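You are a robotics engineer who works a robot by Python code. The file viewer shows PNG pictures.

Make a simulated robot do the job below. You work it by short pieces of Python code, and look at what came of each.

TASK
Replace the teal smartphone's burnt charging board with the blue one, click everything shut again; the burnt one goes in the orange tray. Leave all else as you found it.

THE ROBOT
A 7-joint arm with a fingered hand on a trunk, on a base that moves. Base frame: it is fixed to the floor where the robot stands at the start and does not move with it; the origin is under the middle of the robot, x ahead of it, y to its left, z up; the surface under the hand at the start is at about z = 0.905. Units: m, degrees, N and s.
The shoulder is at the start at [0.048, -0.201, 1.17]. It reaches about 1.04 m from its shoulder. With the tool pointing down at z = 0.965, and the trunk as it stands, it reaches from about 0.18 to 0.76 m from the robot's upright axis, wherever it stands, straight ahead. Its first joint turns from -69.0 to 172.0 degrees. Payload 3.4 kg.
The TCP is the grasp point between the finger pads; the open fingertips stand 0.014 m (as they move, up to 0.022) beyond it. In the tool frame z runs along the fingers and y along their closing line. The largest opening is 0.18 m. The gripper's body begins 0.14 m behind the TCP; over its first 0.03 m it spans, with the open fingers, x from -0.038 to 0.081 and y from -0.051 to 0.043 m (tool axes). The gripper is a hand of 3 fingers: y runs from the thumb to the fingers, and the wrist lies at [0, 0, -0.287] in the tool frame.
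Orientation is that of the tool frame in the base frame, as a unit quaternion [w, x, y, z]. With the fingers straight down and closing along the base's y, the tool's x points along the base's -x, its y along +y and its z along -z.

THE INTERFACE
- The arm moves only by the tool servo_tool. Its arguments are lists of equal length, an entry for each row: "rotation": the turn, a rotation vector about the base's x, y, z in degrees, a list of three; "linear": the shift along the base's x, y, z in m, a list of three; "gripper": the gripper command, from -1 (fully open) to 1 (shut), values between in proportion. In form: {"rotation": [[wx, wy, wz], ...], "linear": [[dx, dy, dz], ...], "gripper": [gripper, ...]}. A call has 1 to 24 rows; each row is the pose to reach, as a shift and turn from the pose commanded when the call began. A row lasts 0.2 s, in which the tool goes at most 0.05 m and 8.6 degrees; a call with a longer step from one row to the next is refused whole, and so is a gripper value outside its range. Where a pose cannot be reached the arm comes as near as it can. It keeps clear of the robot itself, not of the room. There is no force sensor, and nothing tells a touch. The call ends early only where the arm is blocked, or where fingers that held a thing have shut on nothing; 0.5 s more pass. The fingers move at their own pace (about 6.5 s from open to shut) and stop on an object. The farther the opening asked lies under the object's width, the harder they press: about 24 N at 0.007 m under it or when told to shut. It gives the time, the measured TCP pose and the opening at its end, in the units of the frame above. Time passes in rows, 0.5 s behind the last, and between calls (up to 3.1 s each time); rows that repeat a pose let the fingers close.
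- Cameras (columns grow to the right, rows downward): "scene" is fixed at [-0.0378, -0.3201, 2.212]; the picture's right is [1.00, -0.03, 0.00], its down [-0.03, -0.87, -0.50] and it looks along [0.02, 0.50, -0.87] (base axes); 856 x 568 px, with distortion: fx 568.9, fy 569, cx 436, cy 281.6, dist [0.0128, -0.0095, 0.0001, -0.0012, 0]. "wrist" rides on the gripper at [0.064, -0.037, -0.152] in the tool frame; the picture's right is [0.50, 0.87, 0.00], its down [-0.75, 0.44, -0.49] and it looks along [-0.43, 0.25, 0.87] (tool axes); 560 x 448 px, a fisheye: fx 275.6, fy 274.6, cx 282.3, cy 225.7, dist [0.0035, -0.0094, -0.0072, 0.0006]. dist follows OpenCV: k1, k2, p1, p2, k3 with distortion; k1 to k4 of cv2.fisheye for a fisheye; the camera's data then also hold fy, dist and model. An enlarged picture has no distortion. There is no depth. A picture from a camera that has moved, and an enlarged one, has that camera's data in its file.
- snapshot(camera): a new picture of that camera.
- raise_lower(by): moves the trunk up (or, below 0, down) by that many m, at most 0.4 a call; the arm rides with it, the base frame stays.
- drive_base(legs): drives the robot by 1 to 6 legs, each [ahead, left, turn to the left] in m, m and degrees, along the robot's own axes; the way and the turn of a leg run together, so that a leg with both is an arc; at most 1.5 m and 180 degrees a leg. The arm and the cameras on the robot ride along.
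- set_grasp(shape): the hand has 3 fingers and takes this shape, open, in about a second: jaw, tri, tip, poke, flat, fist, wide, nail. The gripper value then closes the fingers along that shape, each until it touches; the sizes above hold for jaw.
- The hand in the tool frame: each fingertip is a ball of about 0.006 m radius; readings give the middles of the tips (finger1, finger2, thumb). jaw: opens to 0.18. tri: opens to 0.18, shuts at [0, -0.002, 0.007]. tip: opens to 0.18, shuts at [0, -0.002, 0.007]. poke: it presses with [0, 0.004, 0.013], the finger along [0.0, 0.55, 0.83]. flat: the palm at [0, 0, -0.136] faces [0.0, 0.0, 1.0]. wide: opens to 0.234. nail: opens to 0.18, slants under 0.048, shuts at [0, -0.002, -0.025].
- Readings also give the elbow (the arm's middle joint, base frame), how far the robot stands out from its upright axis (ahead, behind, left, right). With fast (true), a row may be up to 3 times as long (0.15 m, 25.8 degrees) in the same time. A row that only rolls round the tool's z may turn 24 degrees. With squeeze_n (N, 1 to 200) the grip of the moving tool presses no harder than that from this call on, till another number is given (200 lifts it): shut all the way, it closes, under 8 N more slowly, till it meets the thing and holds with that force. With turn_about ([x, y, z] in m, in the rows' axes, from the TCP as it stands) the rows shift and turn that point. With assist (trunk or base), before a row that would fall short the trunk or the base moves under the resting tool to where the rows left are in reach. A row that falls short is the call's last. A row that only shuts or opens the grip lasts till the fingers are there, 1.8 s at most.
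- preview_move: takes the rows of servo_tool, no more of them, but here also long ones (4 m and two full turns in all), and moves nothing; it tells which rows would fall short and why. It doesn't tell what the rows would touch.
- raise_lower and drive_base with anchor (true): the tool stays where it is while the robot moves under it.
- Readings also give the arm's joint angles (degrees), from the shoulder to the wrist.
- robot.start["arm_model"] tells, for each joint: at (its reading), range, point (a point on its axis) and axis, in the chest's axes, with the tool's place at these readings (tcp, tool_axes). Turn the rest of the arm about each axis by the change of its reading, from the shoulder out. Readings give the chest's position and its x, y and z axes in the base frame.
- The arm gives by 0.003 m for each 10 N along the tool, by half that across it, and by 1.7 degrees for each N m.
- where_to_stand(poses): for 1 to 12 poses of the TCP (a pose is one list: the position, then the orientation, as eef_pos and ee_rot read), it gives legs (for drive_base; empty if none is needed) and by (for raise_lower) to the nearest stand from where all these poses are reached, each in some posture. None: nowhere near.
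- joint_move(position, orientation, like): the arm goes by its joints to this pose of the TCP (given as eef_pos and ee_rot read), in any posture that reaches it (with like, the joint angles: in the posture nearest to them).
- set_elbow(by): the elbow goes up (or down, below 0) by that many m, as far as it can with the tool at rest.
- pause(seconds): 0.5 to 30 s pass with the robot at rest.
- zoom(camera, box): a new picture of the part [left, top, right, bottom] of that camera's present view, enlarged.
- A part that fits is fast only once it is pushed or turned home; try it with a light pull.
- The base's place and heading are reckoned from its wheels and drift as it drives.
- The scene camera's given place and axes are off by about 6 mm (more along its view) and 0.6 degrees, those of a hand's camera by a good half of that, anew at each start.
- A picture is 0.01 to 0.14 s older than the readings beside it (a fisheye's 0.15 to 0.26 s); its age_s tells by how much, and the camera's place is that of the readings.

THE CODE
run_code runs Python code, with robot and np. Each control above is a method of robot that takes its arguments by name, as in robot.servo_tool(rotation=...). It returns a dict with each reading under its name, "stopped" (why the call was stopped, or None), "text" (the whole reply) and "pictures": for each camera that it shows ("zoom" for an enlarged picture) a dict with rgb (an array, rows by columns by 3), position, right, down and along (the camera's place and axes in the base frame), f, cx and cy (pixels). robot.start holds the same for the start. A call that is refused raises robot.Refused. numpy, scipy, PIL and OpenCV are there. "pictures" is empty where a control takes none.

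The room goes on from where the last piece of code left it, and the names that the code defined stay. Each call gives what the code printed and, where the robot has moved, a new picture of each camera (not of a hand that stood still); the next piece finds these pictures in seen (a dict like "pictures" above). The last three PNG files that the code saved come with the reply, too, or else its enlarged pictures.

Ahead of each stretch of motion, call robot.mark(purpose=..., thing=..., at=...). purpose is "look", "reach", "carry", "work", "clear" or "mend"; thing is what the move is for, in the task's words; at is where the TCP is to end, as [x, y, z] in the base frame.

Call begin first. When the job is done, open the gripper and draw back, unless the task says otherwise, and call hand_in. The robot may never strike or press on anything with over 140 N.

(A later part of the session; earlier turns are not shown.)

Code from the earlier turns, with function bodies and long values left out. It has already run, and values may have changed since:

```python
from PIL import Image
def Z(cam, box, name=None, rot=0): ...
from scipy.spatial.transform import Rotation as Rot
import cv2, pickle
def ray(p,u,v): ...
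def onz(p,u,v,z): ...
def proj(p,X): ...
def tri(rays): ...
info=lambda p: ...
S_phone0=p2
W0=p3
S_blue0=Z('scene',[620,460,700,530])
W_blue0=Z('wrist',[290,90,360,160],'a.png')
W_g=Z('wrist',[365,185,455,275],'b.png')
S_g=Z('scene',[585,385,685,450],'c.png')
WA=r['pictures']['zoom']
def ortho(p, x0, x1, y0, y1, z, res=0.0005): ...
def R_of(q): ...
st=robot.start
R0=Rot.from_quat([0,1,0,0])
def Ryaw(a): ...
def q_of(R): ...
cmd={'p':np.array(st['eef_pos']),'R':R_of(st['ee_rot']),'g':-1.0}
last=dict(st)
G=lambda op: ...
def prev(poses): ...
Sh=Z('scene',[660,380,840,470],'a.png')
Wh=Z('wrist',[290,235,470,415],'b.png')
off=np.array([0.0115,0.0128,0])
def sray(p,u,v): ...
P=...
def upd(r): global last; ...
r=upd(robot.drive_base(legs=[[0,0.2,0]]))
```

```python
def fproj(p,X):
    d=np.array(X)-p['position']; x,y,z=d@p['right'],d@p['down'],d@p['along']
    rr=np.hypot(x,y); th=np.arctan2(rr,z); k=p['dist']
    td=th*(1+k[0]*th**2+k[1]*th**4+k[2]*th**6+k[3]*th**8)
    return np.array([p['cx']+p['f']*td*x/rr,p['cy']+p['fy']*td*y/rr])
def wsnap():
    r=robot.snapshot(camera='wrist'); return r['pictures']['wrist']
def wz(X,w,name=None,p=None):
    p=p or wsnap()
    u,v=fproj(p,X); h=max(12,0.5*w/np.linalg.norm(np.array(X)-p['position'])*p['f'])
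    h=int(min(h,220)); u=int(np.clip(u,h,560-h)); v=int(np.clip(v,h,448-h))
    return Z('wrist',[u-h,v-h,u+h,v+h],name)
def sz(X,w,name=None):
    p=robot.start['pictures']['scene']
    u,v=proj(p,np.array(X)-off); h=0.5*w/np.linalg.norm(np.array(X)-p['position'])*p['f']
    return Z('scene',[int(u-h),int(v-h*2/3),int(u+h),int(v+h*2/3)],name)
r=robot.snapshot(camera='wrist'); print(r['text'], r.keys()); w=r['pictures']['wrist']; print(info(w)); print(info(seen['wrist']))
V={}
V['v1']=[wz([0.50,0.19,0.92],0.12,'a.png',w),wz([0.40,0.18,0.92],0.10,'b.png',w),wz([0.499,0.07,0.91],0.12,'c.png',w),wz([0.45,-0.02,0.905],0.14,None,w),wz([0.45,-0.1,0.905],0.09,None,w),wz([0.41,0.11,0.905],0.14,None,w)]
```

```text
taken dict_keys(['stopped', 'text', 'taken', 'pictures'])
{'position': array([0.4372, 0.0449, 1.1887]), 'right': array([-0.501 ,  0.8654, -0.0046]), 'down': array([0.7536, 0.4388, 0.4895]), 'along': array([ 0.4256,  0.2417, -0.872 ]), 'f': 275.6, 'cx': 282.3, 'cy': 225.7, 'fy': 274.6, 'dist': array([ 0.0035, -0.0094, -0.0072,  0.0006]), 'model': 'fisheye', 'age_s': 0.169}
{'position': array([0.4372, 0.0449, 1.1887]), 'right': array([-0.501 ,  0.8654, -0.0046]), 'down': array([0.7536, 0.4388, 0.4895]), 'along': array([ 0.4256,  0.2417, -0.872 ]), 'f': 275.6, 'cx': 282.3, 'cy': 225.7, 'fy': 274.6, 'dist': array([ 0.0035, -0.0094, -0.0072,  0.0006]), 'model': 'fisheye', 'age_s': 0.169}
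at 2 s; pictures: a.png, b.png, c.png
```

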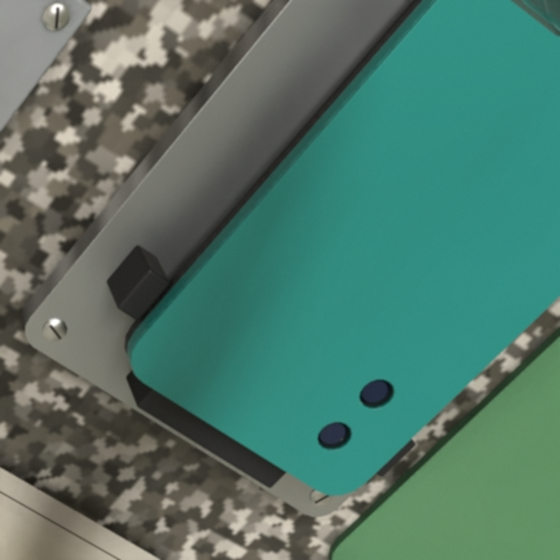

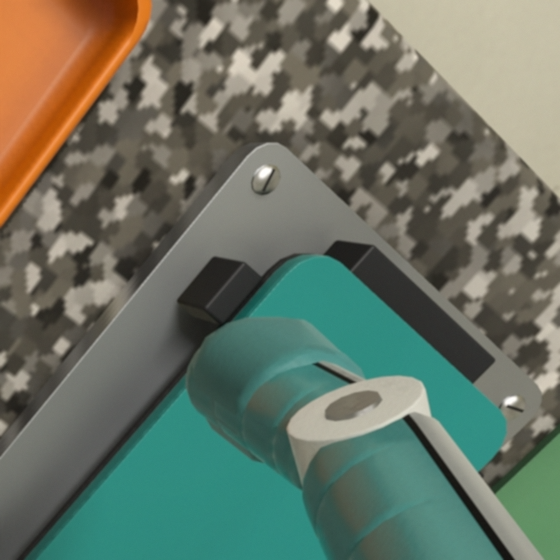

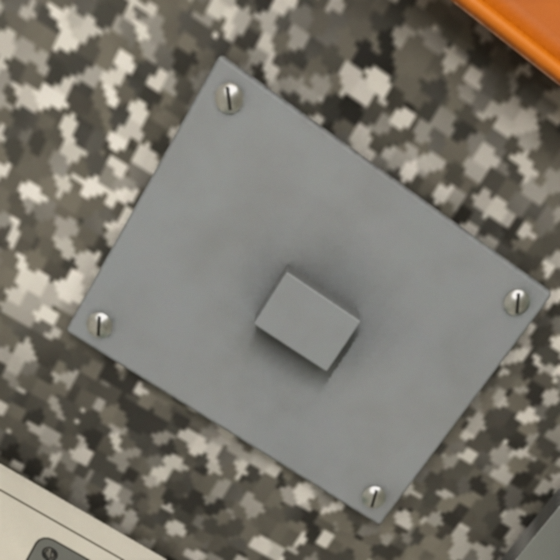

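```python
SC=[Z('scene',b) for b in ([575,330,705,416],[580,400,710,486],[565,255,695,341])]+[S_blue0,S_g,S_phone0]
def send(poses,**kw):
    lin=[(np.array(p)-cmd['p']).tolist() for p,R,g in poses]
    rot=[(R*cmd['R'].inv()).as_rotvec(degrees=True).tolist() for p,R,g in poses]
    r=robot.servo_tool(rotation=rot,linear=lin,gripper=[float(g) for p,R,g in poses],**kw)
    cmd['p'],cmd['R'],cmd['g']=np.array(poses[-1][0],float),poses[-1][1],poses[-1][2]
    upd(r); print('  cmd',cmd['p'],'err mm',np.round((np.array(r['eef_pos'])-cmd['p'])*1000,2))
    if r['stopped']: print(r['text'])
    return r
def path(pts,R=None,g=None,n=None,v=0.03,w=7.0,r0=0.0,r1=1.0,smooth=0.12):
    """rows along a rounded polyline through pts, eased; the turn runs between the shares r0..r1 of the time"""
    R=cmd['R'] if R is None else R; g=cmd['g'] if g is None else g
    P=np.array([cmd['p']]+[np.array(p,float) for p in pts])
    L=np.r_[0,np.cumsum(np.linalg.norm(np.diff(P,axis=0),axis=1))]+np.arange(len(P))*1e-9
    rv=(R*cmd['R'].inv()).as_rotvec(); ang=np.degrees(np.linalg.norm(rv))
    if n is None: n=int(min(24,max(2,np.ceil(1.5*L[-1]/v),np.ceil(1.2*ang/w/(r1-r0)))))
    def at(s): return np.array([np.interp(s,L,P[:,k]) for k in range(3)])
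    out=[]
    for i in range(1,n+1):
        t=i/n; s=(3*t*t-2*t**3)*L[-1]
        h=min(smooth*L[-1],s,L[-1]-s)
        p=np.mean([at(s+d) for d in np.linspace(-h,h,11)],axis=0)
        u=float(np.clip((t-r0)/(r1-r0),0,1)); u=0.6*u+0.4*(3*u*u-2*u**3)
        out.append((p,Rot.from_rotvec(rv*u)*cmd['R'],g))
    return out
cmd['p']=np.array(last['eef_pos']); cmd['R']=Ryaw(0.2)
r=send(path([[0.46,0.205,1.0],[0.46,0.217,0.965]],Ryaw(-3.8),G(0.116),n=12))
```

```text
t 5.8 pos [0.4605, 0.2114, 0.9648] rot [ 0.34  0.11 -3.78] op 0.1155 stopped None
  tips [[0.056, 0.0321, 0.0073], [-0.0548, 0.0316, 0.0077], [0.0008, -0.0638, 0.0071]] q [102.6, 25.5, -86.5, 101.1, -82.3, 95.1, 170.0]
  cmd [0.46  0.217 0.965] err mm [ 0.5 -5.6 -0.2]
at 6 s; pictures: scene, wrist, 047_zoom.png, 048_zoom.png, 049_zoom.png
```

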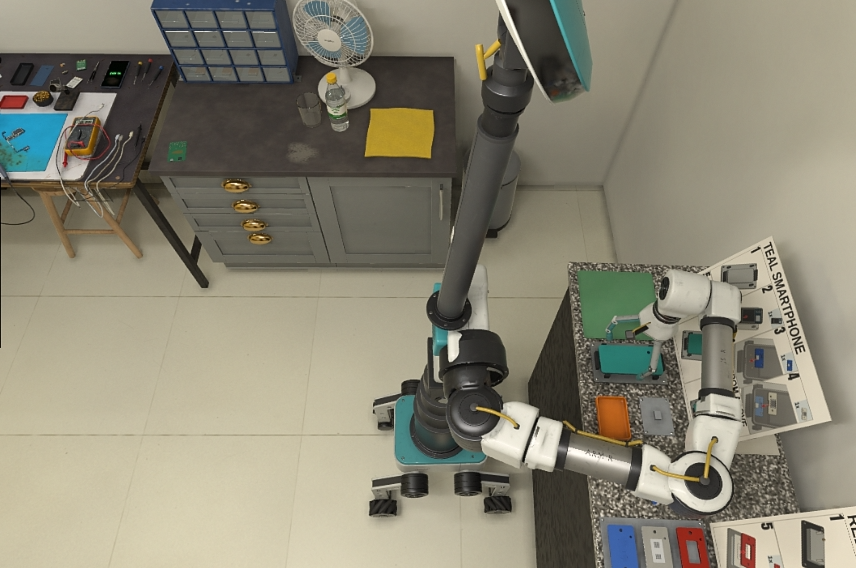

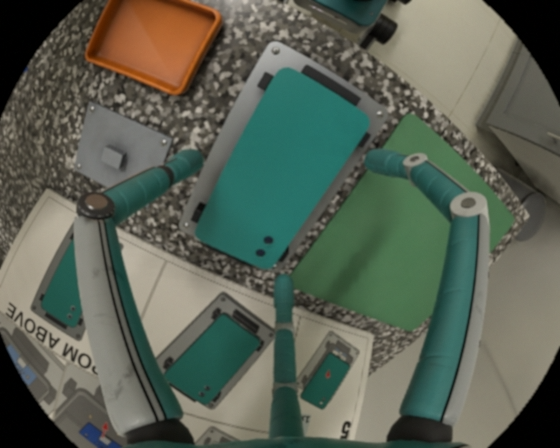

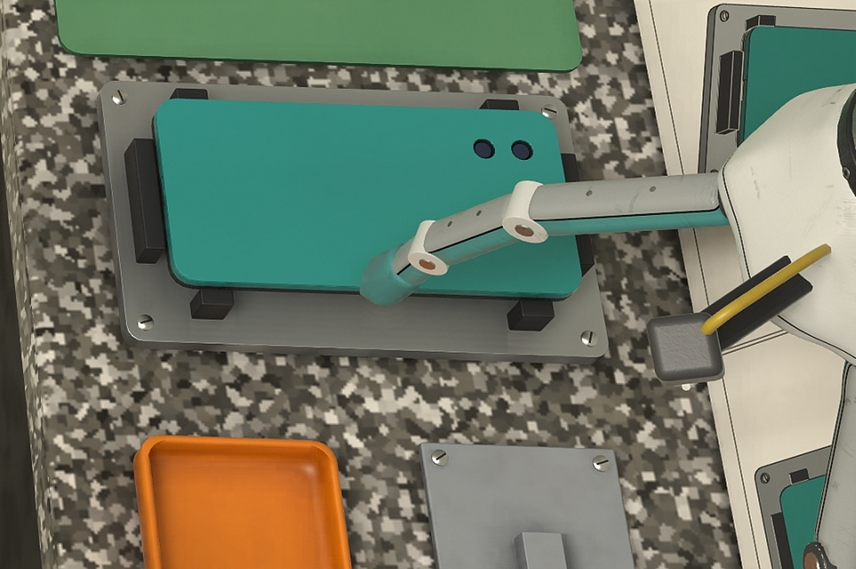

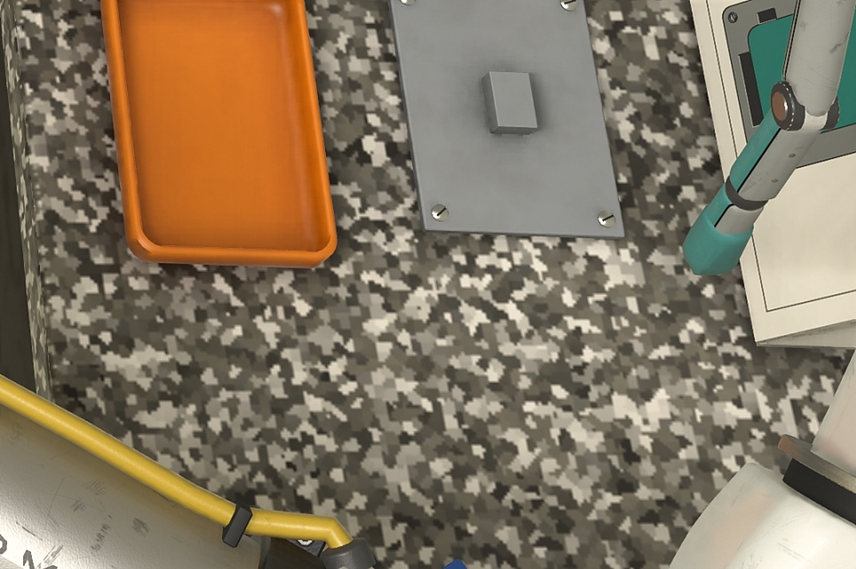

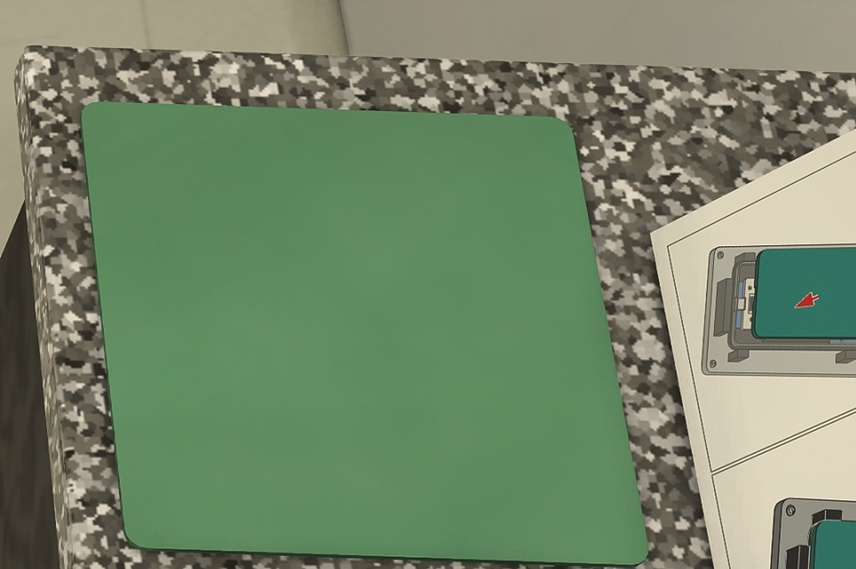

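```python
print(last['text'])
w=wsnap(); print(info(w))
V['v2']=[wz([0.51,0.2,0.92],0.13,'a.png',w),wz([0.395,0.205,0.92],0.13,'b.png',w),wz([0.499,0.07,0.91],0.12,None,w),wz([0.42,0.12,0.905],0.12,None,w),wz([0.36,0.3,0.905],0.14,None,w),wz([0.57,0.32,0.905],0.14,None,w)]
V['v0']=[WA,W_blue0,W_g,W0]
SC.append(Z('scene',[575,310,705,396],'c.png'))
```

```text
t: 5.8
eef_pos: [0.4605, 0.2114, 0.9648]
ee_rot: [-0.001, 0.033, 0.999, 0.003]
opening: 0.1155
shape: nail
fingertips: [[0.056, 0.0321, 0.0073], [-0.0548, 0.0316, 0.0077], [0.0008, -0.0638, 0.0071]]
joint angles: [102.6, 25.5, -86.5, 101.1, -82.3, 95.1, 170.0]
elbow: [0.4047, -0.1336, 1.2192]
joints allow a turn about the tool's z of: [0.0, -340.0]
trunk travel left (down, up): [-0.278, 0.265]
robot x, y, heading: [-0.002, 0.1974, 0.1]
stands out: [0.571, 0.26, 0.261, 0.407]
chest position: [0.0314, 0.1956, 1.1715]
chest axes: [[0.9953, 0.0015, -0.0964], [-0.0013, 1.0, 0.0029], [0.0964, -0.0027, 0.9953]]
{'position': array([0.3948, 0.1769, 1.1169]), 'right': array([-0.4402,  0.8979,  0.0046]), 'down': array([0.7819, 0.3809, 0.4935]), 'along': array([ 0.4414,  0.2208, -0.8697]), 'f': 275.6, 'cx': 282.3, 'cy': 225.7, 'fy': 274.6, 'dist': array([ 0.0035, -0.0094, -0.0072,  0.0006]), 'model': 'fisheye', 'age_s': 0.17}
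at 6 s; pictures: a.png, b.png, c.png
```

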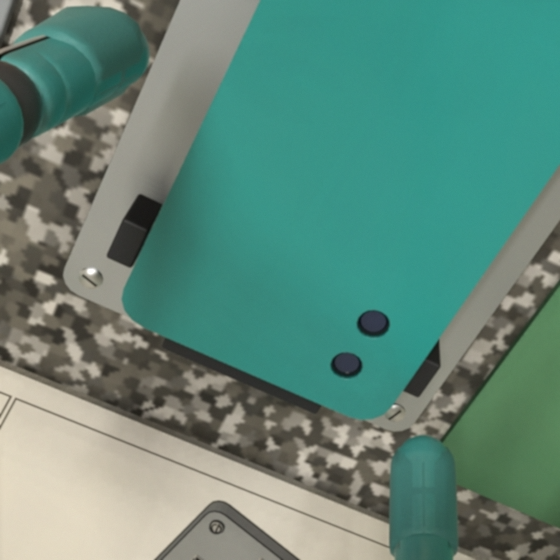

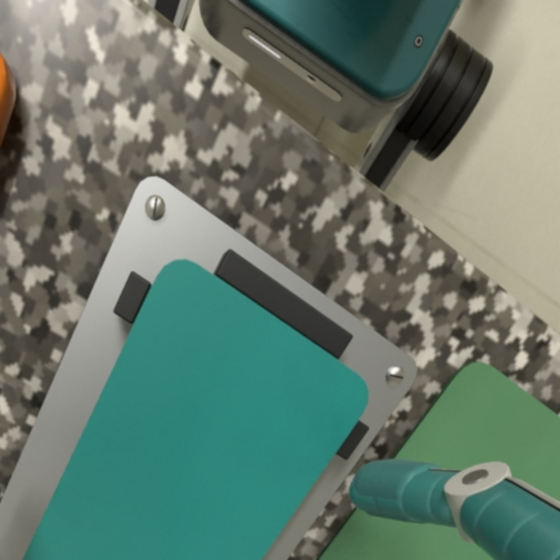

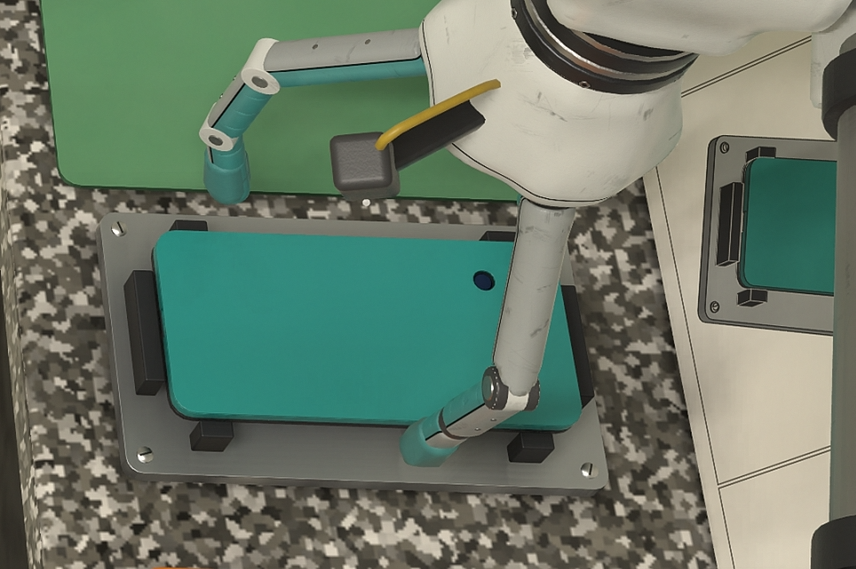

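```python
from scipy.optimize import least_squares
def camR(p):
    M=np.array([p['right'],p['down'],p['along']]).T; U,_,Vt=np.linalg.svd(M); return U@Vt
def setcam(p,pos,M):
    q=dict(p); q['position']=pos; q['right'],q['down'],q['along']=M[:,0],M[:,1],M[:,2]; return q
def corr_local(p,d):
    M=camR(p); return setcam(p,p['position']+M@d[:3],M@Rot.from_rotvec(d[3:]).as_matrix())
def corr_world(p,d):
    M=camR(p); return setcam(p,p['position']+d[:3],Rot.from_rotvec(d[3:]).as_matrix()@M)
cal={'s':np.r_[off,0,0,0],'w':np.zeros(6),'z':0.905,'v':{}}
cS=lambda p: corr_world(p,cal['s'])
def cW(p,k=None): return corr_world(corr_local(p,cal['w']),cal['v'].get(k,np.zeros(6)))
def projv(p,X):
    d=np.asarray(X)-p['position']; z=d@p['along']
    return np.stack([p['cx']+p['f']*(d@p['right'])/z, p['cy']+p['f']*(d@p['down'])/z],-1)
def onzv(p,uv,z):
    uv=np.asarray(uv,float)
    d=p['along']+np.outer((uv[:,0]-p['cx'])/p['f'],p['right'])+np.outer((uv[:,1]-p['cy'])/p['f'],p['down'])
    return p['position']+d*((z-p['position'][2])/d[:,2])[:,None]
BX=(0.33,0.64,-0.18,0.50); RES=0.0004
def og(p):
    g=cv2.cvtColor(ortho(p,*BX,cal['z'],RES),cv2.COLOR_RGB2GRAY).astype(np.float32); return cv2.GaussianBlur(g,(0,0),1.0)
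def match(k,S=18,H=14,thr=0.9):
    out=[]; refs=[og(cS(s)) for s in SC]
    for ti,t in enumerate(V[k]):
        tc=cW(t,k); a=og(tc)
        for i in range(H+S,a.shape[0]-H-S,20):
            for j in range(H+S,a.shape[1]-H-S,20):
                T=a[i-H:i+H+1,j-H:j+H+1]
                if T.min()<3 or T.std()<15: continue
                if min(T[:H,:H].std(),T[H:,:H].std(),T[:H,H:].std(),T[H:,H:].std())<9: continue
                best=None
                for si,b in enumerate(refs):
                    if b[i,j]<3: continue
                    m=cv2.matchTemplate(b[i-H-S:i+H+S+1,j-H-S:j+H+S+1],T,cv2.TM_CCOEFF_NORMED)
                    ii,jj=np.unravel_index(m.argmax(),m.shape)
                    if m[ii,jj]<thr or ii in(0,2*S) or jj in (0,2*S): continue
                    hx=2*m[ii,jj]-m[ii-1,jj]-m[ii+1,jj]; hy=2*m[ii,jj]-m[ii,jj-1]-m[ii,jj+1]
                    if min(hx,hy)<0.02: continue
                    di=ii-S+0.5*(m[ii+1,jj]-m[ii-1,jj])/hx; dj=jj-S+0.5*(m[ii,jj+1]-m[ii,jj-1])/hy
                    if best is None or m[ii,jj]>best[0]: best=(m[ii,jj],si,di,dj)
                if best:
                    _,si,di,dj=best
                    Xw=np.array([BX[1]-i*RES,BX[3]-j*RES,cal['z']]); Xs=Xw-[di*RES,dj*RES,0]
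                    out.append(np.r_[proj(cW(V[k][0],k),Xw),proj(cS(SC[0]),Xs),di,dj])
    return np.array(out)
MT={}
for k in V:
    MT[k]=match(k); print(k,len(MT[k]),np.median(MT[k][:,4:],0)*RES*1000,MT[k][:,4:].std(0)*RES*1000)
rad=np.radians
SIG={'v0':np.r_[.005,.005,.0005,rad(.1),rad(.1),rad(.4)],'v1':np.r_[.001,.002,.0005,rad(.15),rad(.1),rad(.1)]}
SIG0=np.r_[.0003,.0003,.0003,rad(.06),rad(.06),rad(.06)]
extra=lambda s,w,z,vs: []
def bundle(keys):
    def res(x):
        s,w,z=x[:6],x[6:12],x[12]; o=[s/np.r_[.006,.006,.01,[rad(.6)]*3],w/np.r_[.0035,.0035,.005,[rad(.35)]*3],[(z-0.905)/0.002]]
        sc=corr_world(SC[0],s); vs={}
        for n,k in enumerate(keys):
            d=x[13+6*n:19+6*n]; vs[k]=d; o.append(d/SIG.get(k,SIG0))
            c=corr_world(corr_local(V[k][0],w),d)
            e=(onzv(c,MT[k][:,:2],z)-onzv(sc,MT[k][:,2:4],z))[:,:2].ravel()/0.0002
            o.append(np.sign(e)*np.sqrt(np.log1p(e*e)))
        o.append(extra(s,w,z,vs))
        return np.concatenate(o)
    x0=np.r_[cal['s'],cal['w'],cal['z'],np.concatenate([cal['v'].get(k,np.zeros(6)) for k in keys])]
    sol=least_squares(res,x0,x_scale=0.001); x=sol.x
    sd=np.sqrt(np.diag(np.linalg.inv(sol.jac.T@sol.jac)))
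    cal['s'],cal['w'],cal['z']=x[:6],x[6:12],x[12]
    f=lambda d:np.round(np.r_[d[:3]*1000,np.degrees(d[3:])],2)
    print('scene',f(x[:6]),f(sd[:6]));print('wrist',f(x[6:12]),f(sd[6:12]));print('z',x[12],sd[12])
    for n,k in enumerate(keys):
        cal['v'][k]=x[13+6*n:19+6*n]
        e=(onzv(cW(V[k][0],k),MT[k][:,:2],cal['z'])-onzv(cS(SC[0]),MT[k][:,2:4],cal['z']))[:,:2]
        print(k,f(cal['v'][k]),len(e),'med res mm',np.median(np.linalg.norm(e,axis=1))*1000)
bundle(list(V))
for k in V: MT[k]=match(k,S=5)
bundle(list(V))
```

```text
v1 619 [-0.2993  4.8841] [0.5647 0.6973]
v2 399 [0.4848 0.3682] [0.8869 1.206 ]
v0 806 [ 0.0215 -0.0168] [0.51  1.403]
scene [  6.29   8.46 -18.22   0.29  -0.4    0.29] [3.76 3.73 5.15 0.01 0.01 0.22]
wrist [-1.34 -3.99  0.43 -0.05  0.34  0.11] [2.98 2.89 2.36 0.05 0.12 0.19]
z 0.9062683413563409 0.0018388034965708237
v1 [ 0.15 -3.5  -0.56  0.03 -0.01 -0.03] 619 med res mm 0.07484413821001071
v2 [-0.03  0.05  0.32 -0.01  0.05  0.01] 399 med res mm 0.10350657250345675
v0 [-0.37  3.7  -0.36  0.06 -0.11  0.03] 806 med res mm 0.13357695132183006
scene [  5.27   7.88 -16.04   0.28  -0.41   0.27] [3.76 3.74 5.15 0.01 0.01 0.22]
wrist [-1.44 -3.75  0.24 -0.06  0.32  0.13] [2.98 2.89 2.36 0.05 0.12 0.2 ]
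z 0.9061252234276683 0.0018388224472826072
v1 [ 0.28 -3.82 -0.46  0.03  0.01 -0.03] 615 med res mm 0.055877344207768395
v2 [-0.04  0.06  0.24 -0.01  0.03  0.01] 371 med res mm 0.06674941934084119
v0 [-0.32  3.03 -0.24  0.06 -0.09  0.03] 810 med res mm 0.11492316363844027
at 6 s; pictures: none, as the robot has not moved
```

```python
a,b=V['v1'][0],V['v2'][0]
for n,(pa,pb,ps) in dict(l1=((376.5,393),(373.5,322.5),(603.5,188)),l2=((334,435.5),(346.5,364.5),(658.5,189.5)),s3=((55,328),(91.5,277.5),(756,461))).items():
    print(n,tri([ray(cW(a,'v1'),*pa),ray(cW(b,'v2'),*pb),ray(cS(S_phone0),*ps)]))
# nominal mount from pictures
M_mount=(R_of(st['ee_rot']).as_matrix().T@camR(st['pictures']['wrist'])); print(M_mount, R_of(st['ee_rot']).inv().apply(st['pictures']['wrist']['position']-st['eef_pos']))
print(R_of(last['ee_rot']).as_matrix().T@camR(w), R_of(last['ee_rot']).inv().apply(w['position']-last['eef_pos']))
def tipsW(r=None):
    r=r or last; return np.array(r['eef_pos'])+R_of(r['ee_rot']).apply(r['fingertips'])
def ball(p,X,rr=0.006,im=None,col=(255,0,0)):
    im=p['rgb'].copy() if im is None else im
    d=X-p['position']; d/=np.linalg.norm(d); e1=np.cross(d,[1,0,0]); e1/=np.linalg.norm(e1); e2=np.cross(d,e1)
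    pts=projv(p,[X+rr*(np.cos(t)*e1+np.sin(t)*e2) for t in np.linspace(0,6.283,40)])
    cv2.polylines(im,[np.round(pts*16).astype(np.int32)],True,col,1,cv2.LINE_AA,4)
    c=projv(p,[X,X+[0,0,0.02]]); cv2.polylines(im,[np.round(c*16).astype(np.int32)],False,col,1,cv2.LINE_AA,4)
    return im
TW=[wz(X+[0,0,0.005],0.04,None,w) for X in tipsW()]; TS=[sz(X+[0,0,0.005],0.07) for X in tipsW()]
tips_v2=tipsW(); last_v2=last
Image.fromarray(np.vstack([np.hstack([ball(cW(p,'v2'),X) for p,X in zip(TW,tipsW())]),np.hstack([ball(cS(p),X)[:560,150:710] for p,X in zip(TS,tipsW())])])).save('a.png')
```

```text
l1 (array([0.5004, 0.2177, 0.9339]), [np.float64(7.251853776491746e-05), np.float64(0.00010025622981390925), np.float64(0.00014236494422125928)])
l2 (array([0.5143, 0.2169, 0.9339]), [np.float64(3.8501558506165255e-05), np.float64(4.9613388947047795e-05), np.float64(4.658960499413298e-05)])
s3 (array([0.531 , 0.1518, 0.9141]), [np.float64(0.00026568044080293974), np.float64(6.873513989335596e-05), np.float64(0.000208911012645277)])
[[ 0.5    -0.7543 -0.4255]
 [ 0.866   0.4362  0.2445]
 [ 0.0012 -0.4907  0.8713]] [ 0.0644 -0.0356 -0.1524]
[[ 0.4985 -0.754  -0.4278]
 [ 0.8669  0.4346  0.2443]
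 [ 0.0017 -0.4926  0.8703]] [ 0.0636 -0.0379 -0.1522]
at 6 s; pictures: a.png
```

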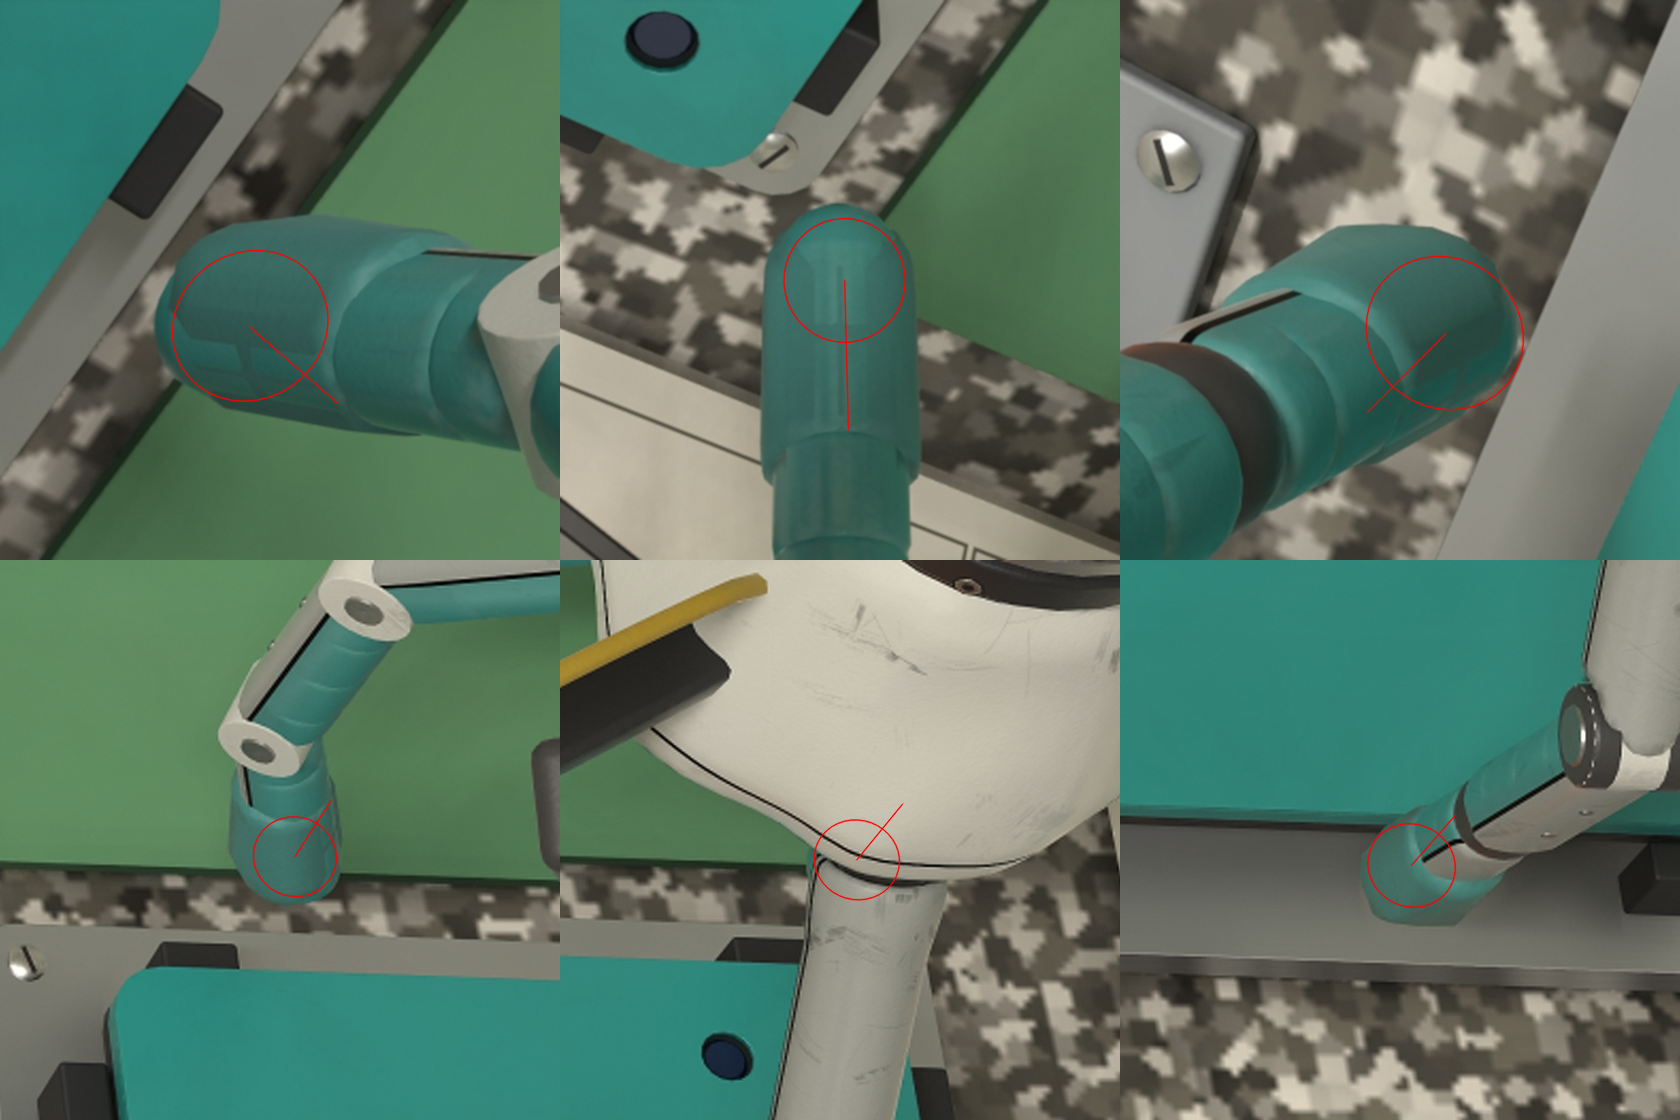

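```python
print(info(last['pictures']['wrist']) if last['pictures'] else None)
for p,e in [(st['pictures']['wrist'],st['eef_pos']),(V['v1'][0],[0.5006, 0.0822, 1.0365]),(w,last['eef_pos'])]+([(last['pictures']['wrist'],last['eef_pos'])] if last['pictures'] else []):
    print(camR(p).T@(np.array(e)-p['position']))
def orthoF(p,c,yaw,hx,hy,z,res):
    # local frame: up = local +x, left = local +y
    xs=np.arange(hx,-hx,-res); ys=np.arange(hy,-hy,-res); X,Y=np.meshgrid(xs,ys,indexing='ij')
    ca,sa=np.cos(rad(yaw)),np.sin(rad(yaw))
    P=np.stack([c[0]+ca*X-sa*Y,c[1]+sa*X+ca*Y,np.full_like(X,z)],-1); uv=projv(p,P).astype(np.float32)
    return cv2.remap(p['rgb'],uv[...,0],uv[...,1],cv2.INTER_CUBIC)
def edges(p,c,yaw,z,hl=0.074,hw=0.035,f=None,res=0.0001,m=0.005):
    im=orthoF(p,c,yaw,hl+m,hw+m,z,res).astype(float); ok=im.sum(-1)>0
    t=(im[...,2]-im[...,0])/(im.sum(-1)+30) if f is None else f(im)
    n=int(2*m/res); out={}
    def one(prof,okp):
        if not okp.all(): return np.nan
        hi=np.median(prof[-10:]); lo=np.median(prof[:10])
        if hi-lo<0.12: return np.nan
        i=np.argmax(prof>(hi+lo)/2); return i*res
    for nm,xs in (('L',[-.04,-.02,0,.02,.04]),('R',[-.04,-.02,0,.02,.04])):
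        o=[]
        for x in xs:
            i=int((hl+m-x)/res); pr=t[i-5:i+5].mean(0); k=ok[i]
            o.append(hw+m-one(pr[:n],k[:n]) if nm=='L' else -(hw+m)+one(pr[::-1][:n],k[::-1][:n]))
        out[nm]=np.round(np.array(o)*1000,2)
    for nm in 'TB':
        o=[]
        for y in (-.02,0,.02):
            j=int((hw+m-y)/res); pr=t[:,j-5:j+5].mean(1); k=ok[:,j]
            o.append(hl+m-one(pr[:n],k[:n]) if nm=='T' else -(hl+m)+one(pr[::-1][:n],k[::-1][:n]))
        out[nm]=np.round(np.array(o)*1000,2)
    return out
c0=[0.4535,0.2005]
for z in (0.933,0.934,0.935):
    print('z',z)
    for nm,p in [('v1a',cW(V['v1'][0],'v1')),('v1b',cW(V['v1'][1],'v1')),('v2a',cW(V['v2'][0],'v2')),('v2b',cW(V['v2'][1],'v2')),('s',cS(S_phone0))]: print(nm,edges(p,c0,-3.5,z))
Image.fromarray(np.hstack([orthoF(p,c0,-3.5,0.09,0.055,0.934,0.0002) for p in [cW(V['v1'][0],'v1'),cW(V['v2'][1],'v2'),cS(S_phone0)]])).save('a.png')
```

```text
None
[-0.0012 -0.0107  0.1689]
[ 0.0012 -0.0104  0.1687]
[ 0.0014 -0.0106  0.1689]
z 0.933
v1a {'L': array([ nan,  nan,  nan, 36.7, 36.6]), 'R': array([  nan, -36.8, -36.8, -36.8, -36.9]), 'T': array([74. , 74.1, 73.7]), 'B': array([nan, nan, nan])}
v1b {'L': array([nan, nan, nan, nan, nan]), 'R': array([  nan, -36.7, -36.8,   nan,   nan]), 'T': array([nan, nan, nan]), 'B': array([-72.9, -72.9, -72.6])}
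v2a {'L': array([ nan,  nan, 36.1, 36.1, 36. ]), 'R': array([  nan,   nan, -35.1, -35.2, -35.1]), 'T': array([74.7, 74.7, 74.6]), 'B': array([nan, nan, nan])}
v2b {'L': array([36., 36., nan, nan, nan]), 'R': array([-35.1, -35.1, -35.1, -35.2,   nan]), 'T': array([nan, nan, nan]), 'B': array([-72.9, -72.9, -72.7])}
s {'L': array([36.2, 36.2, 36.2, 36.2, 36.2]), 'R': array([-36.4, -36.4, -36.5, -36.4, -36.4]), 'T': array([74.1, 74.1, 73.8]), 'B': array([-73.3, -73.2, -73.2])}
z 0.934
v1a {'L': array([ nan,  nan,  nan, 35.9, 35.8]), 'R': array([  nan, -37.3, -37.3, -37.3, -37.4]), 'T': array([73.7, 73.8, 73.4]), 'B': array([nan, nan, nan])}
v1b {'L': array([nan, nan, nan, nan, nan]), 'R': array([  nan, -37.3, -37.3,   nan,   nan]), 'T': array([nan, nan, nan]), 'B': array([-72.6, -72.6, -72.3])}
v2a {'L': array([ nan,  nan, 35.7, 35.7, 35.7]), 'R': array([  nan,   nan, -35.1, -35.1, -35.1]), 'T': array([73.9, 74. , 73.8]), 'B': array([nan, nan, nan])}
v2b {'L': array([35.6, 35.6,  nan,  nan,  nan]), 'R': array([-35.1, -35.1, -35.1, -35.1,   nan]), 'T': array([nan, nan, nan]), 'B': array([-72.8, -72.9, -72.5])}
s {'L': array([35.7, 35.7, 35.7, 35.7, 35.7]), 'R': array([-36.8, -36.8, -36.9, -36.8, -36.8]), 'T': array([73.7, 73.7, 73.4]), 'B': array([-73.6, -73.5, -73.5])}
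z 0.935
v1a {'L': array([ nan,  nan,  nan, 35.1, 35.1]), 'R': array([  nan, -37.8, -37.8, -37.8, -37.9]), 'T': array([73.4, 73.5, 73.1]), 'B': array([nan, nan, nan])}
v1b {'L': array([nan, nan, nan, nan, nan]), 'R': array([  nan, -37.8, -37.8,   nan,   nan]), 'T': array([nan, nan, nan]), 'B': array([-72.4, -72.4, -72.1])}
v2a {'L': array([ nan,  nan, 35.4, 35.4, 35.3]), 'R': array([  nan,   nan, -35.1, -35.1, -35.1]), 'T': array([73.2, 73.3, 73. ]), 'B': array([nan, nan, nan])}
v2b {'L': array([35.3, 35.3,  nan,  nan,  nan]), 'R': array([-35. , -35.1, -35.1, -35.1,   nan]), 'T': array([nan, nan, nan]), 'B': array([-72.8, -72.8, -72.3])}
s {'L': array([35.2, 35.3, 35.3, 35.3, 35.3]), 'R': array([-37.2, -37.2, -37.3, -37.2, -37.2]), 'T': array([73.3, 73.3, 73. ]), 'B': array([-74. , -73.8, -73.8])}
at 6 s; pictures: a.png
```

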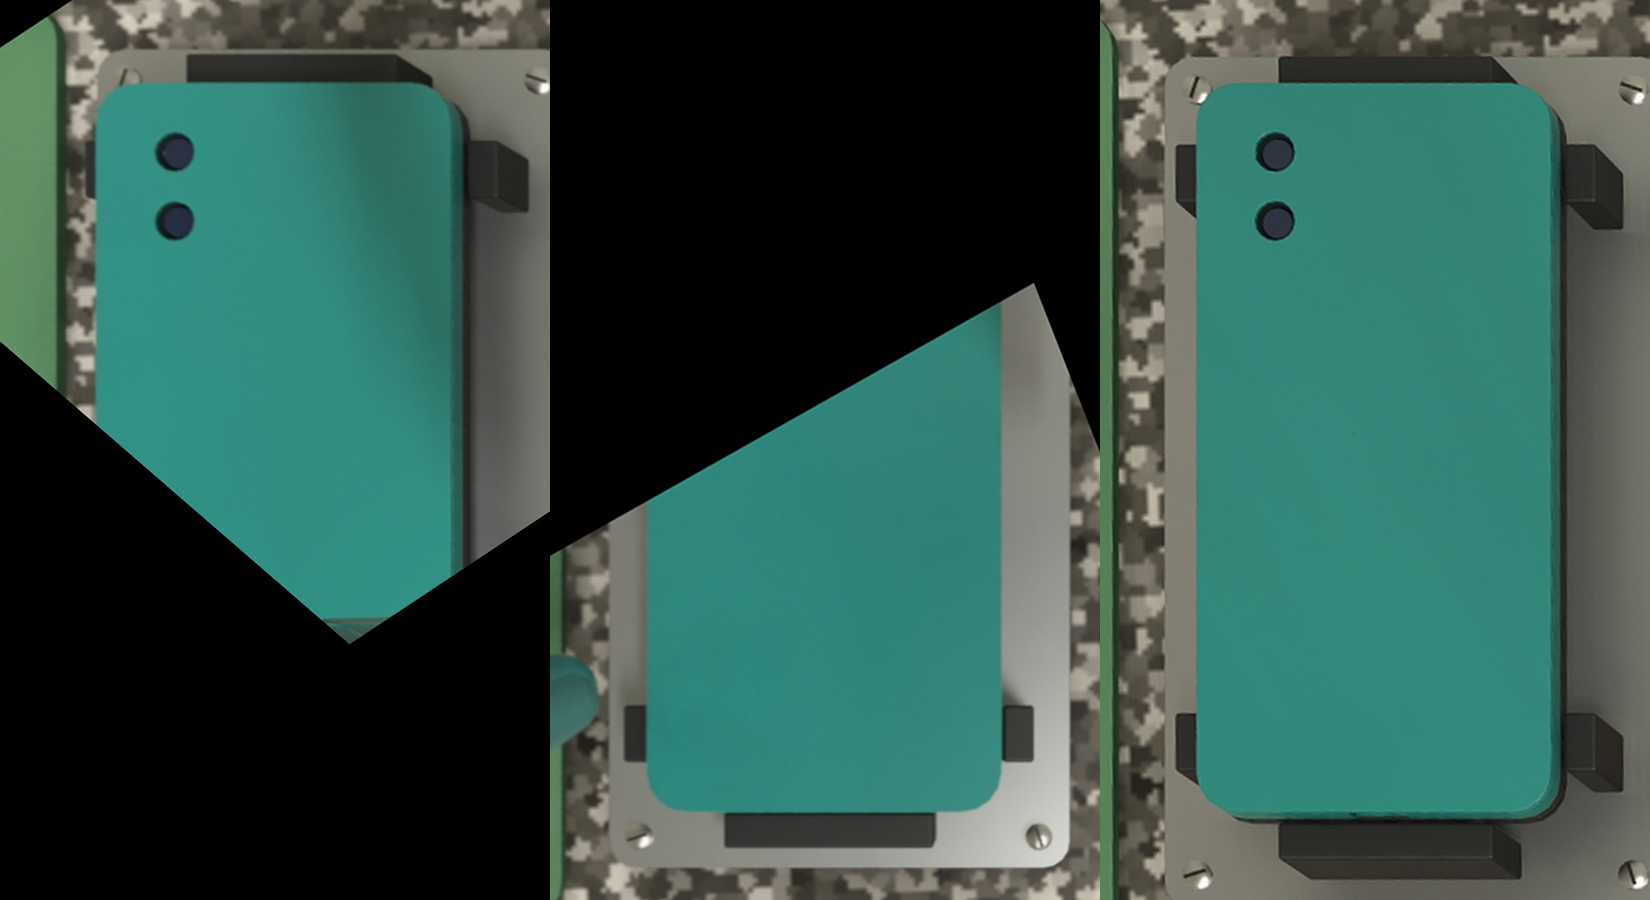

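```python
phi=rad(29.42); c30=np.cos(rad(30))
MM=np.array([[0.5,c30,0],[-np.cos(phi)*c30,np.cos(phi)*0.5,-np.sin(phi)],[-np.sin(phi)*c30,np.sin(phi)*0.5,np.cos(phi)]]).T
TM=np.array([0,-0.01055,0.16885])
def toolpose(p,k=None):
    q=corr_world(p,cal['v'].get(k,np.zeros(6))); M=camR(q)
    return q['position']+M@TM, Rot.from_matrix(M@MM.T)
def eul(R): return np.round((R*R0.inv()).as_euler('zyx',degrees=True)[::-1],2)
def show(p,k=None):
    P,R=toolpose(p,k); print('cam-tool',k,P,eul(R))
for k in V: show(V[k][0]); show(V[k][0],k)
PH=np.array([0.4540,0.2007,0.0]); PY=-3.52
def ph(x,y,z): return PH+Rot.from_euler('z',PY,degrees=True).apply([x,y,z])
def toph(X): return Rot.from_euler('z',-PY,degrees=True).apply(np.array(X)-PH)
cmd['p']=np.array([0.4608,0.2107,0.9649])
robot.mark(purpose='reach',thing="teal smartphone's back cover",at=ph(0,0.0193,0.9397).tolist())
r=send(path([ph(0,0.0193,0.954),ph(0,0.0193,0.9397)],Ryaw(-3.45),n=6))
w=wsnap(); show(w)
TW=[wz(X,0.05,None,w) for X in tipsW()]
Image.fromarray(np.hstack([p['rgb'] for p in TW])).save('a.png')
p=Z('scene',[585,325,685,391],'b.png')
print(toph(tipsW()))
```

```text
cam-tool None [0.5011 0.0811 1.0363] [-0.29 -0.03  0.06]
cam-tool v1 [0.5014 0.0773 1.0358] [-0.25 -0.02  0.03]
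cam-tool None [0.4611 0.2102 0.9648] [ 0.3  -0.02 -3.88]
cam-tool v2 [0.4609 0.2102 0.965 ] [ 0.29  0.01 -3.87]
cam-tool None [ 0.5016 -0.1241  1.0355] [ 0.04 -0.01  0.  ]
cam-tool v0 [ 0.5015 -0.1209  1.0354] [ 0.1  -0.1   0.03]
t 7.4 pos [0.4543, 0.2216, 0.9395] rot [ 0.34  0.11 -3.78] op 0.1155 stopped None
  tips [[0.056, 0.0321, 0.0073], [-0.0548, 0.0316, 0.0077], [0.0008, -0.0638, 0.0071]] q [100.7, 24.3, -87.8, 101.9, -84.4, 93.2, 171.7]
  cmd [0.4552 0.22   0.9397] err mm [-0.88  1.64 -0.2 ]
cam-tool None [0.453  0.2221 0.9386] [ 0.22 -0.04 -3.84]
[[-0.0569  0.0533  0.9325]
 [ 0.0539  0.0523  0.9319]
 [-0.0021 -0.0429  0.932 ]]
at 7 s; pictures: scene, wrist, a.png, b.png
```

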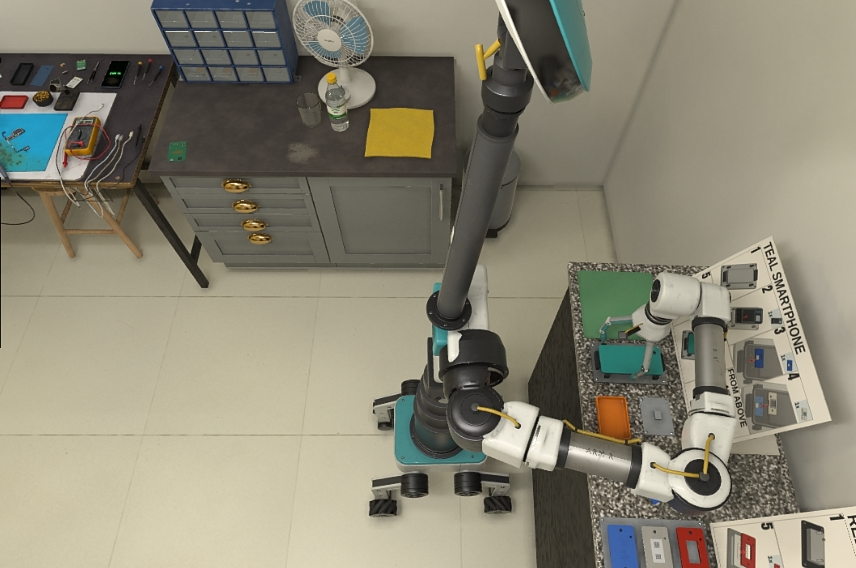

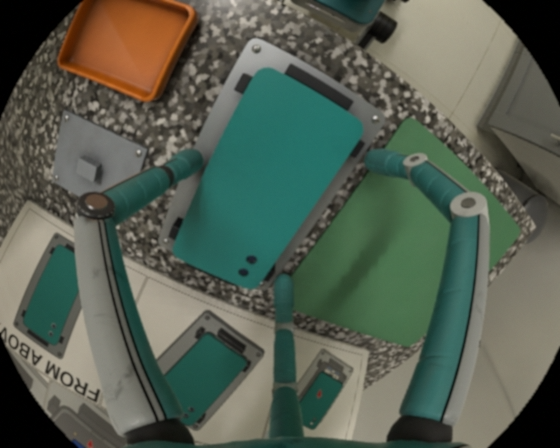

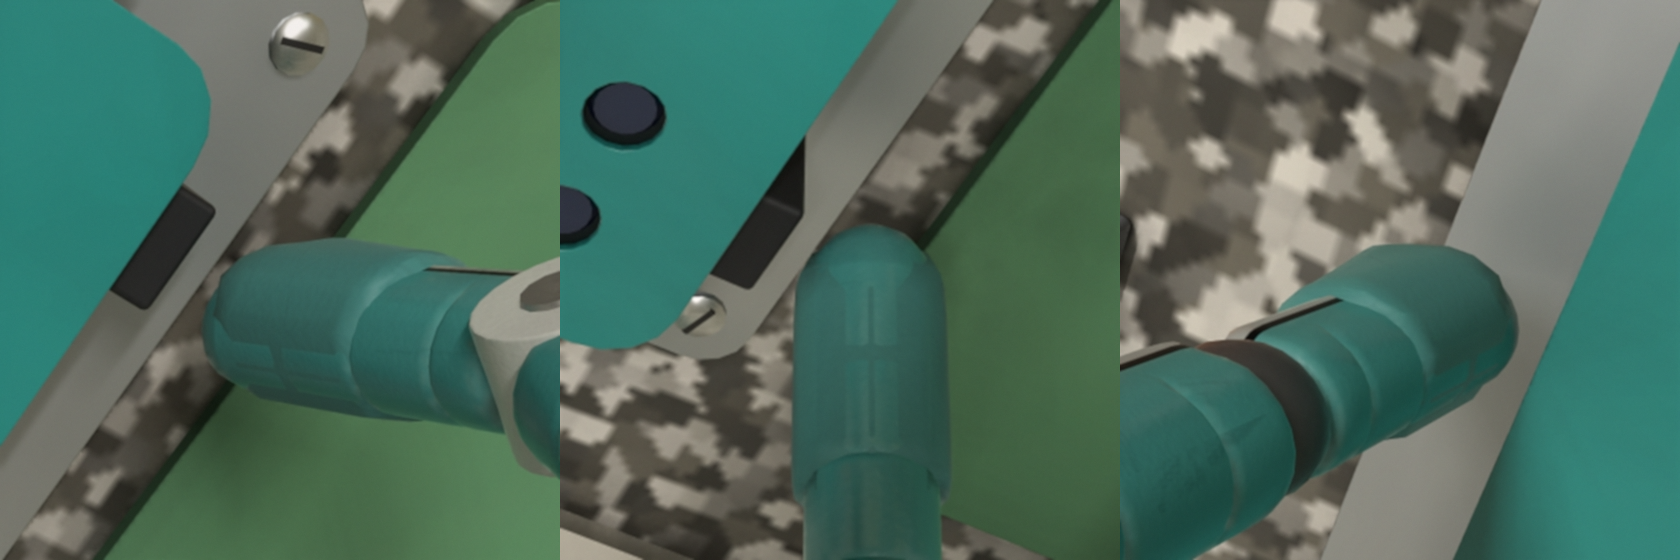

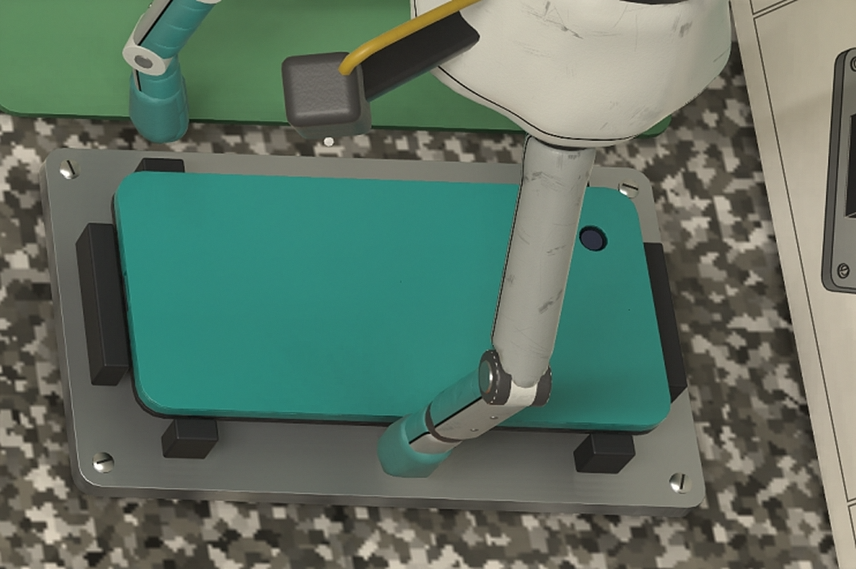

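```python
import time
SIG0=np.r_[.0007,.0007,.0005,rad(.08),rad(.08),rad(.08)]
EE={'v0':st,'v2':last_v2}
AN=[([0.355,0.2,0.905],0.11),([0.41,0.125,0.905],0.11),([0.51,0.125,0.905],0.11),([0.565,0.21,0.905],0.12),([0.36,0.31,0.905],0.12),([0.575,0.33,0.905],0.12),([0.41,0.45,0.905],0.12),([0.53,0.45,0.905],0.12),([0.40,-0.02,0.905],0.12),([0.50,-0.02,0.905],0.12),([0.40,-0.11,0.905],0.12),([0.5,-0.11,0.905],0.12)]
def locate(k):
    def res(d):
        c=corr_world(corr_local(V[k][0],cal['w']),d)
        e=(onzv(c,MT[k][:,:2],cal['z'])-onzv(cS(SC[0]),MT[k][:,2:4],cal['z']))[:,:2].ravel()/0.0002
        return np.r_[np.sign(e)*np.sqrt(np.log1p(e*e)),d/SIG0/2]
    cal['v'][k]=least_squares(res,np.zeros(6),x_scale=0.001).x
def look(k):
    global w
    w=wsnap(); EE[k]=last; c=[]
    for X,s in AN:
        u,v=fproj(w,X); d=np.array(X)-w['position']
        if 30<u<530 and 10<v<430 and np.hypot(*d[:2])<1.35*abs(d[2]): c.append((np.linalg.norm(d),X,s))
    c.sort(key=lambda t:t[0])
    V[k]=[wz(X,s,None,w) for _,X,s in c[:6]]
    MT[k]=match(k,S=10); locate(k)
    P,R=toolpose(w,k); print(k,'n',len(MT[k]),'true tool',P,eul(R),'in phone',toph(P)*1000,'vs cmd mm',np.round((P-cmd['p'])*1000,2),eul(R)-eul(cmd['R']))
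    return P,R
def extra(s,w_,z,vs):
    o=[]
    for k in vs:
        if k in EE and k!='v0':
            q=corr_world(V[k][0],vs[k]); o+=list((q['position']+camR(q)@TM-EE[k]['eef_pos'])/0.0007)
    return o
S3=p
t=time.time(); P,R=look('v3'); print(time.time()-t)
bundle(list(V)); 
for k in ('v2','v3'): show(V[k][0],k); print(EE[k]['eef_pos'])
for s,k,uv in [(S3,'v3',(329,141.5)),(SC[-1],'v2',(366,202)),(SC[0],'v1',(686,386.5))]:
    print(uv,proj(cS(s),cW(V[k][0],k)['position']),proj(cS(s),corr_world(V[k][0],cal['v'][k])['position']))
def lens():
    a,b=V['v1'][0],V['v2'][0]
    return np.array([tri([ray(cW(a,'v1'),*pa),ray(cW(b,'v2'),*pb),ray(cS(S_phone0),*ps)])[0] for pa,pb,ps in [((376.5,393),(373.5,322.5),(603.5,188)),((334,435.5),(346.5,364.5),(658.5,189.5))]])
print(lens()); Image.fromarray(V['v3'][0]['rgb']).resize((100,100)).save('a.png')
```

```text
v3 n 187 true tool [0.4546 0.2199 0.9415] [ 0.3  -0.04 -3.85] in phone [ -0.5382  19.2011 941.4552] vs cmd mm [-0.54 -0.07  1.76] [ 0.3  -0.04 -0.4 ]
10.180679321289062
scene [ 1.61  4.98 -4.22  0.28 -0.41  0.3 ] [3.71 3.69 4.78 0.01 0.01 0.22]
wrist [-1.08 -1.86 -1.09 -0.07  0.36  0.12] [2.99 2.88 2.36 0.05 0.12 0.19]
z 0.9052664249476022 0.0018324178262298216
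v1 [ 0.26 -3.79 -0.65  0.    0.01 -0.03] 615 med res mm 0.056795711174633785
v2 [-0.61  1.46 -0.65 -0.04  0.04  0.02] 371 med res mm 0.06739824225863837
v0 [-0.23  1.11 -0.44  0.03 -0.09  0.04] 810 med res mm 0.11609442291106464
v3 [ 0.97 -0.92  1.67  0.05  0.   -0.  ] 187 med res mm 0.0994546628428457
cam-tool v2 [0.4603 0.2115 0.9641] [ 0.26  0.02 -3.86]
[0.4605, 0.2114, 0.9648]
cam-tool v3 [0.454  0.2213 0.9403] [ 0.27 -0.04 -3.84]
[0.4543, 0.2216, 0.9395]
(329, 141.5) [323.9882 119.804 ] [328.2549 112.7563]
(366, 202) [362.6633 186.4756] [365.9839 180.9391]
(686, 386.5) [685.4984 386.74  ] [688.3381 379.9312]
[[0.5016 0.2204 0.9333]
 [0.5156 0.2196 0.9333]]
at 7 s; pictures: a.png
```

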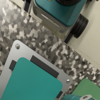

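```python
def reframe():
    global PH,PY,ZT
    L=lens(); PY=-3.52+np.degrees(cal['s'][5])-0.27
    PH=np.r_[L[0,:2]+Rot.from_euler('z',PY+3.52,degrees=True).apply([0.4540-0.5004,0.2007-0.2177,0])[:2],0]; ZT=L[:,2].mean()+0.0004
    print('PH',PH,PY,ZT,cal['z'])
reframe()
p=cmd['p']+[0.0003,0,-0.001]
r=send([(p,cmd['R'],1.0),(p,cmd['R'],1.0),(p,cmd['R'],1.0)],squeeze_n=24)
w=wsnap(); show(w)
TW=[wz(X,0.05,None,w) for X in tipsW()]
Image.fromarray(np.hstack([p['rgb'] for p in TW])).save('a.png')
p=Z('scene',[585,325,685,391],'b.png')
print(toph(tipsW()))
```

```text
PH [0.4552 0.2034 0.    ] -3.488345950102238 0.9337257402193538 0.9052664249476022
t 8.5 pos [0.4534, 0.2206, 0.9384] rot [ 0.34  0.11 -3.78] op 0.0977 stopped None
  tips [[0.0428, 0.0248, 0.0064], [-0.0418, 0.0228, 0.007], [0.0, -0.0619, 0.0075]] q [100.6, 24.3, -87.9, 101.9, -84.5, 93.1, 171.7]
  cmd [0.4555 0.22   0.9387] err mm [-2.08  0.64 -0.3 ]
cam-tool None [0.4537 0.2216 0.938 ] [ 0.29  0.03 -3.82]
[[-0.0456  0.0422  0.9322]
 [ 0.039   0.0397  0.9314]
 [-0.0032 -0.0448  0.9305]]
at 9 s; pictures: scene, wrist, a.png, b.png
```

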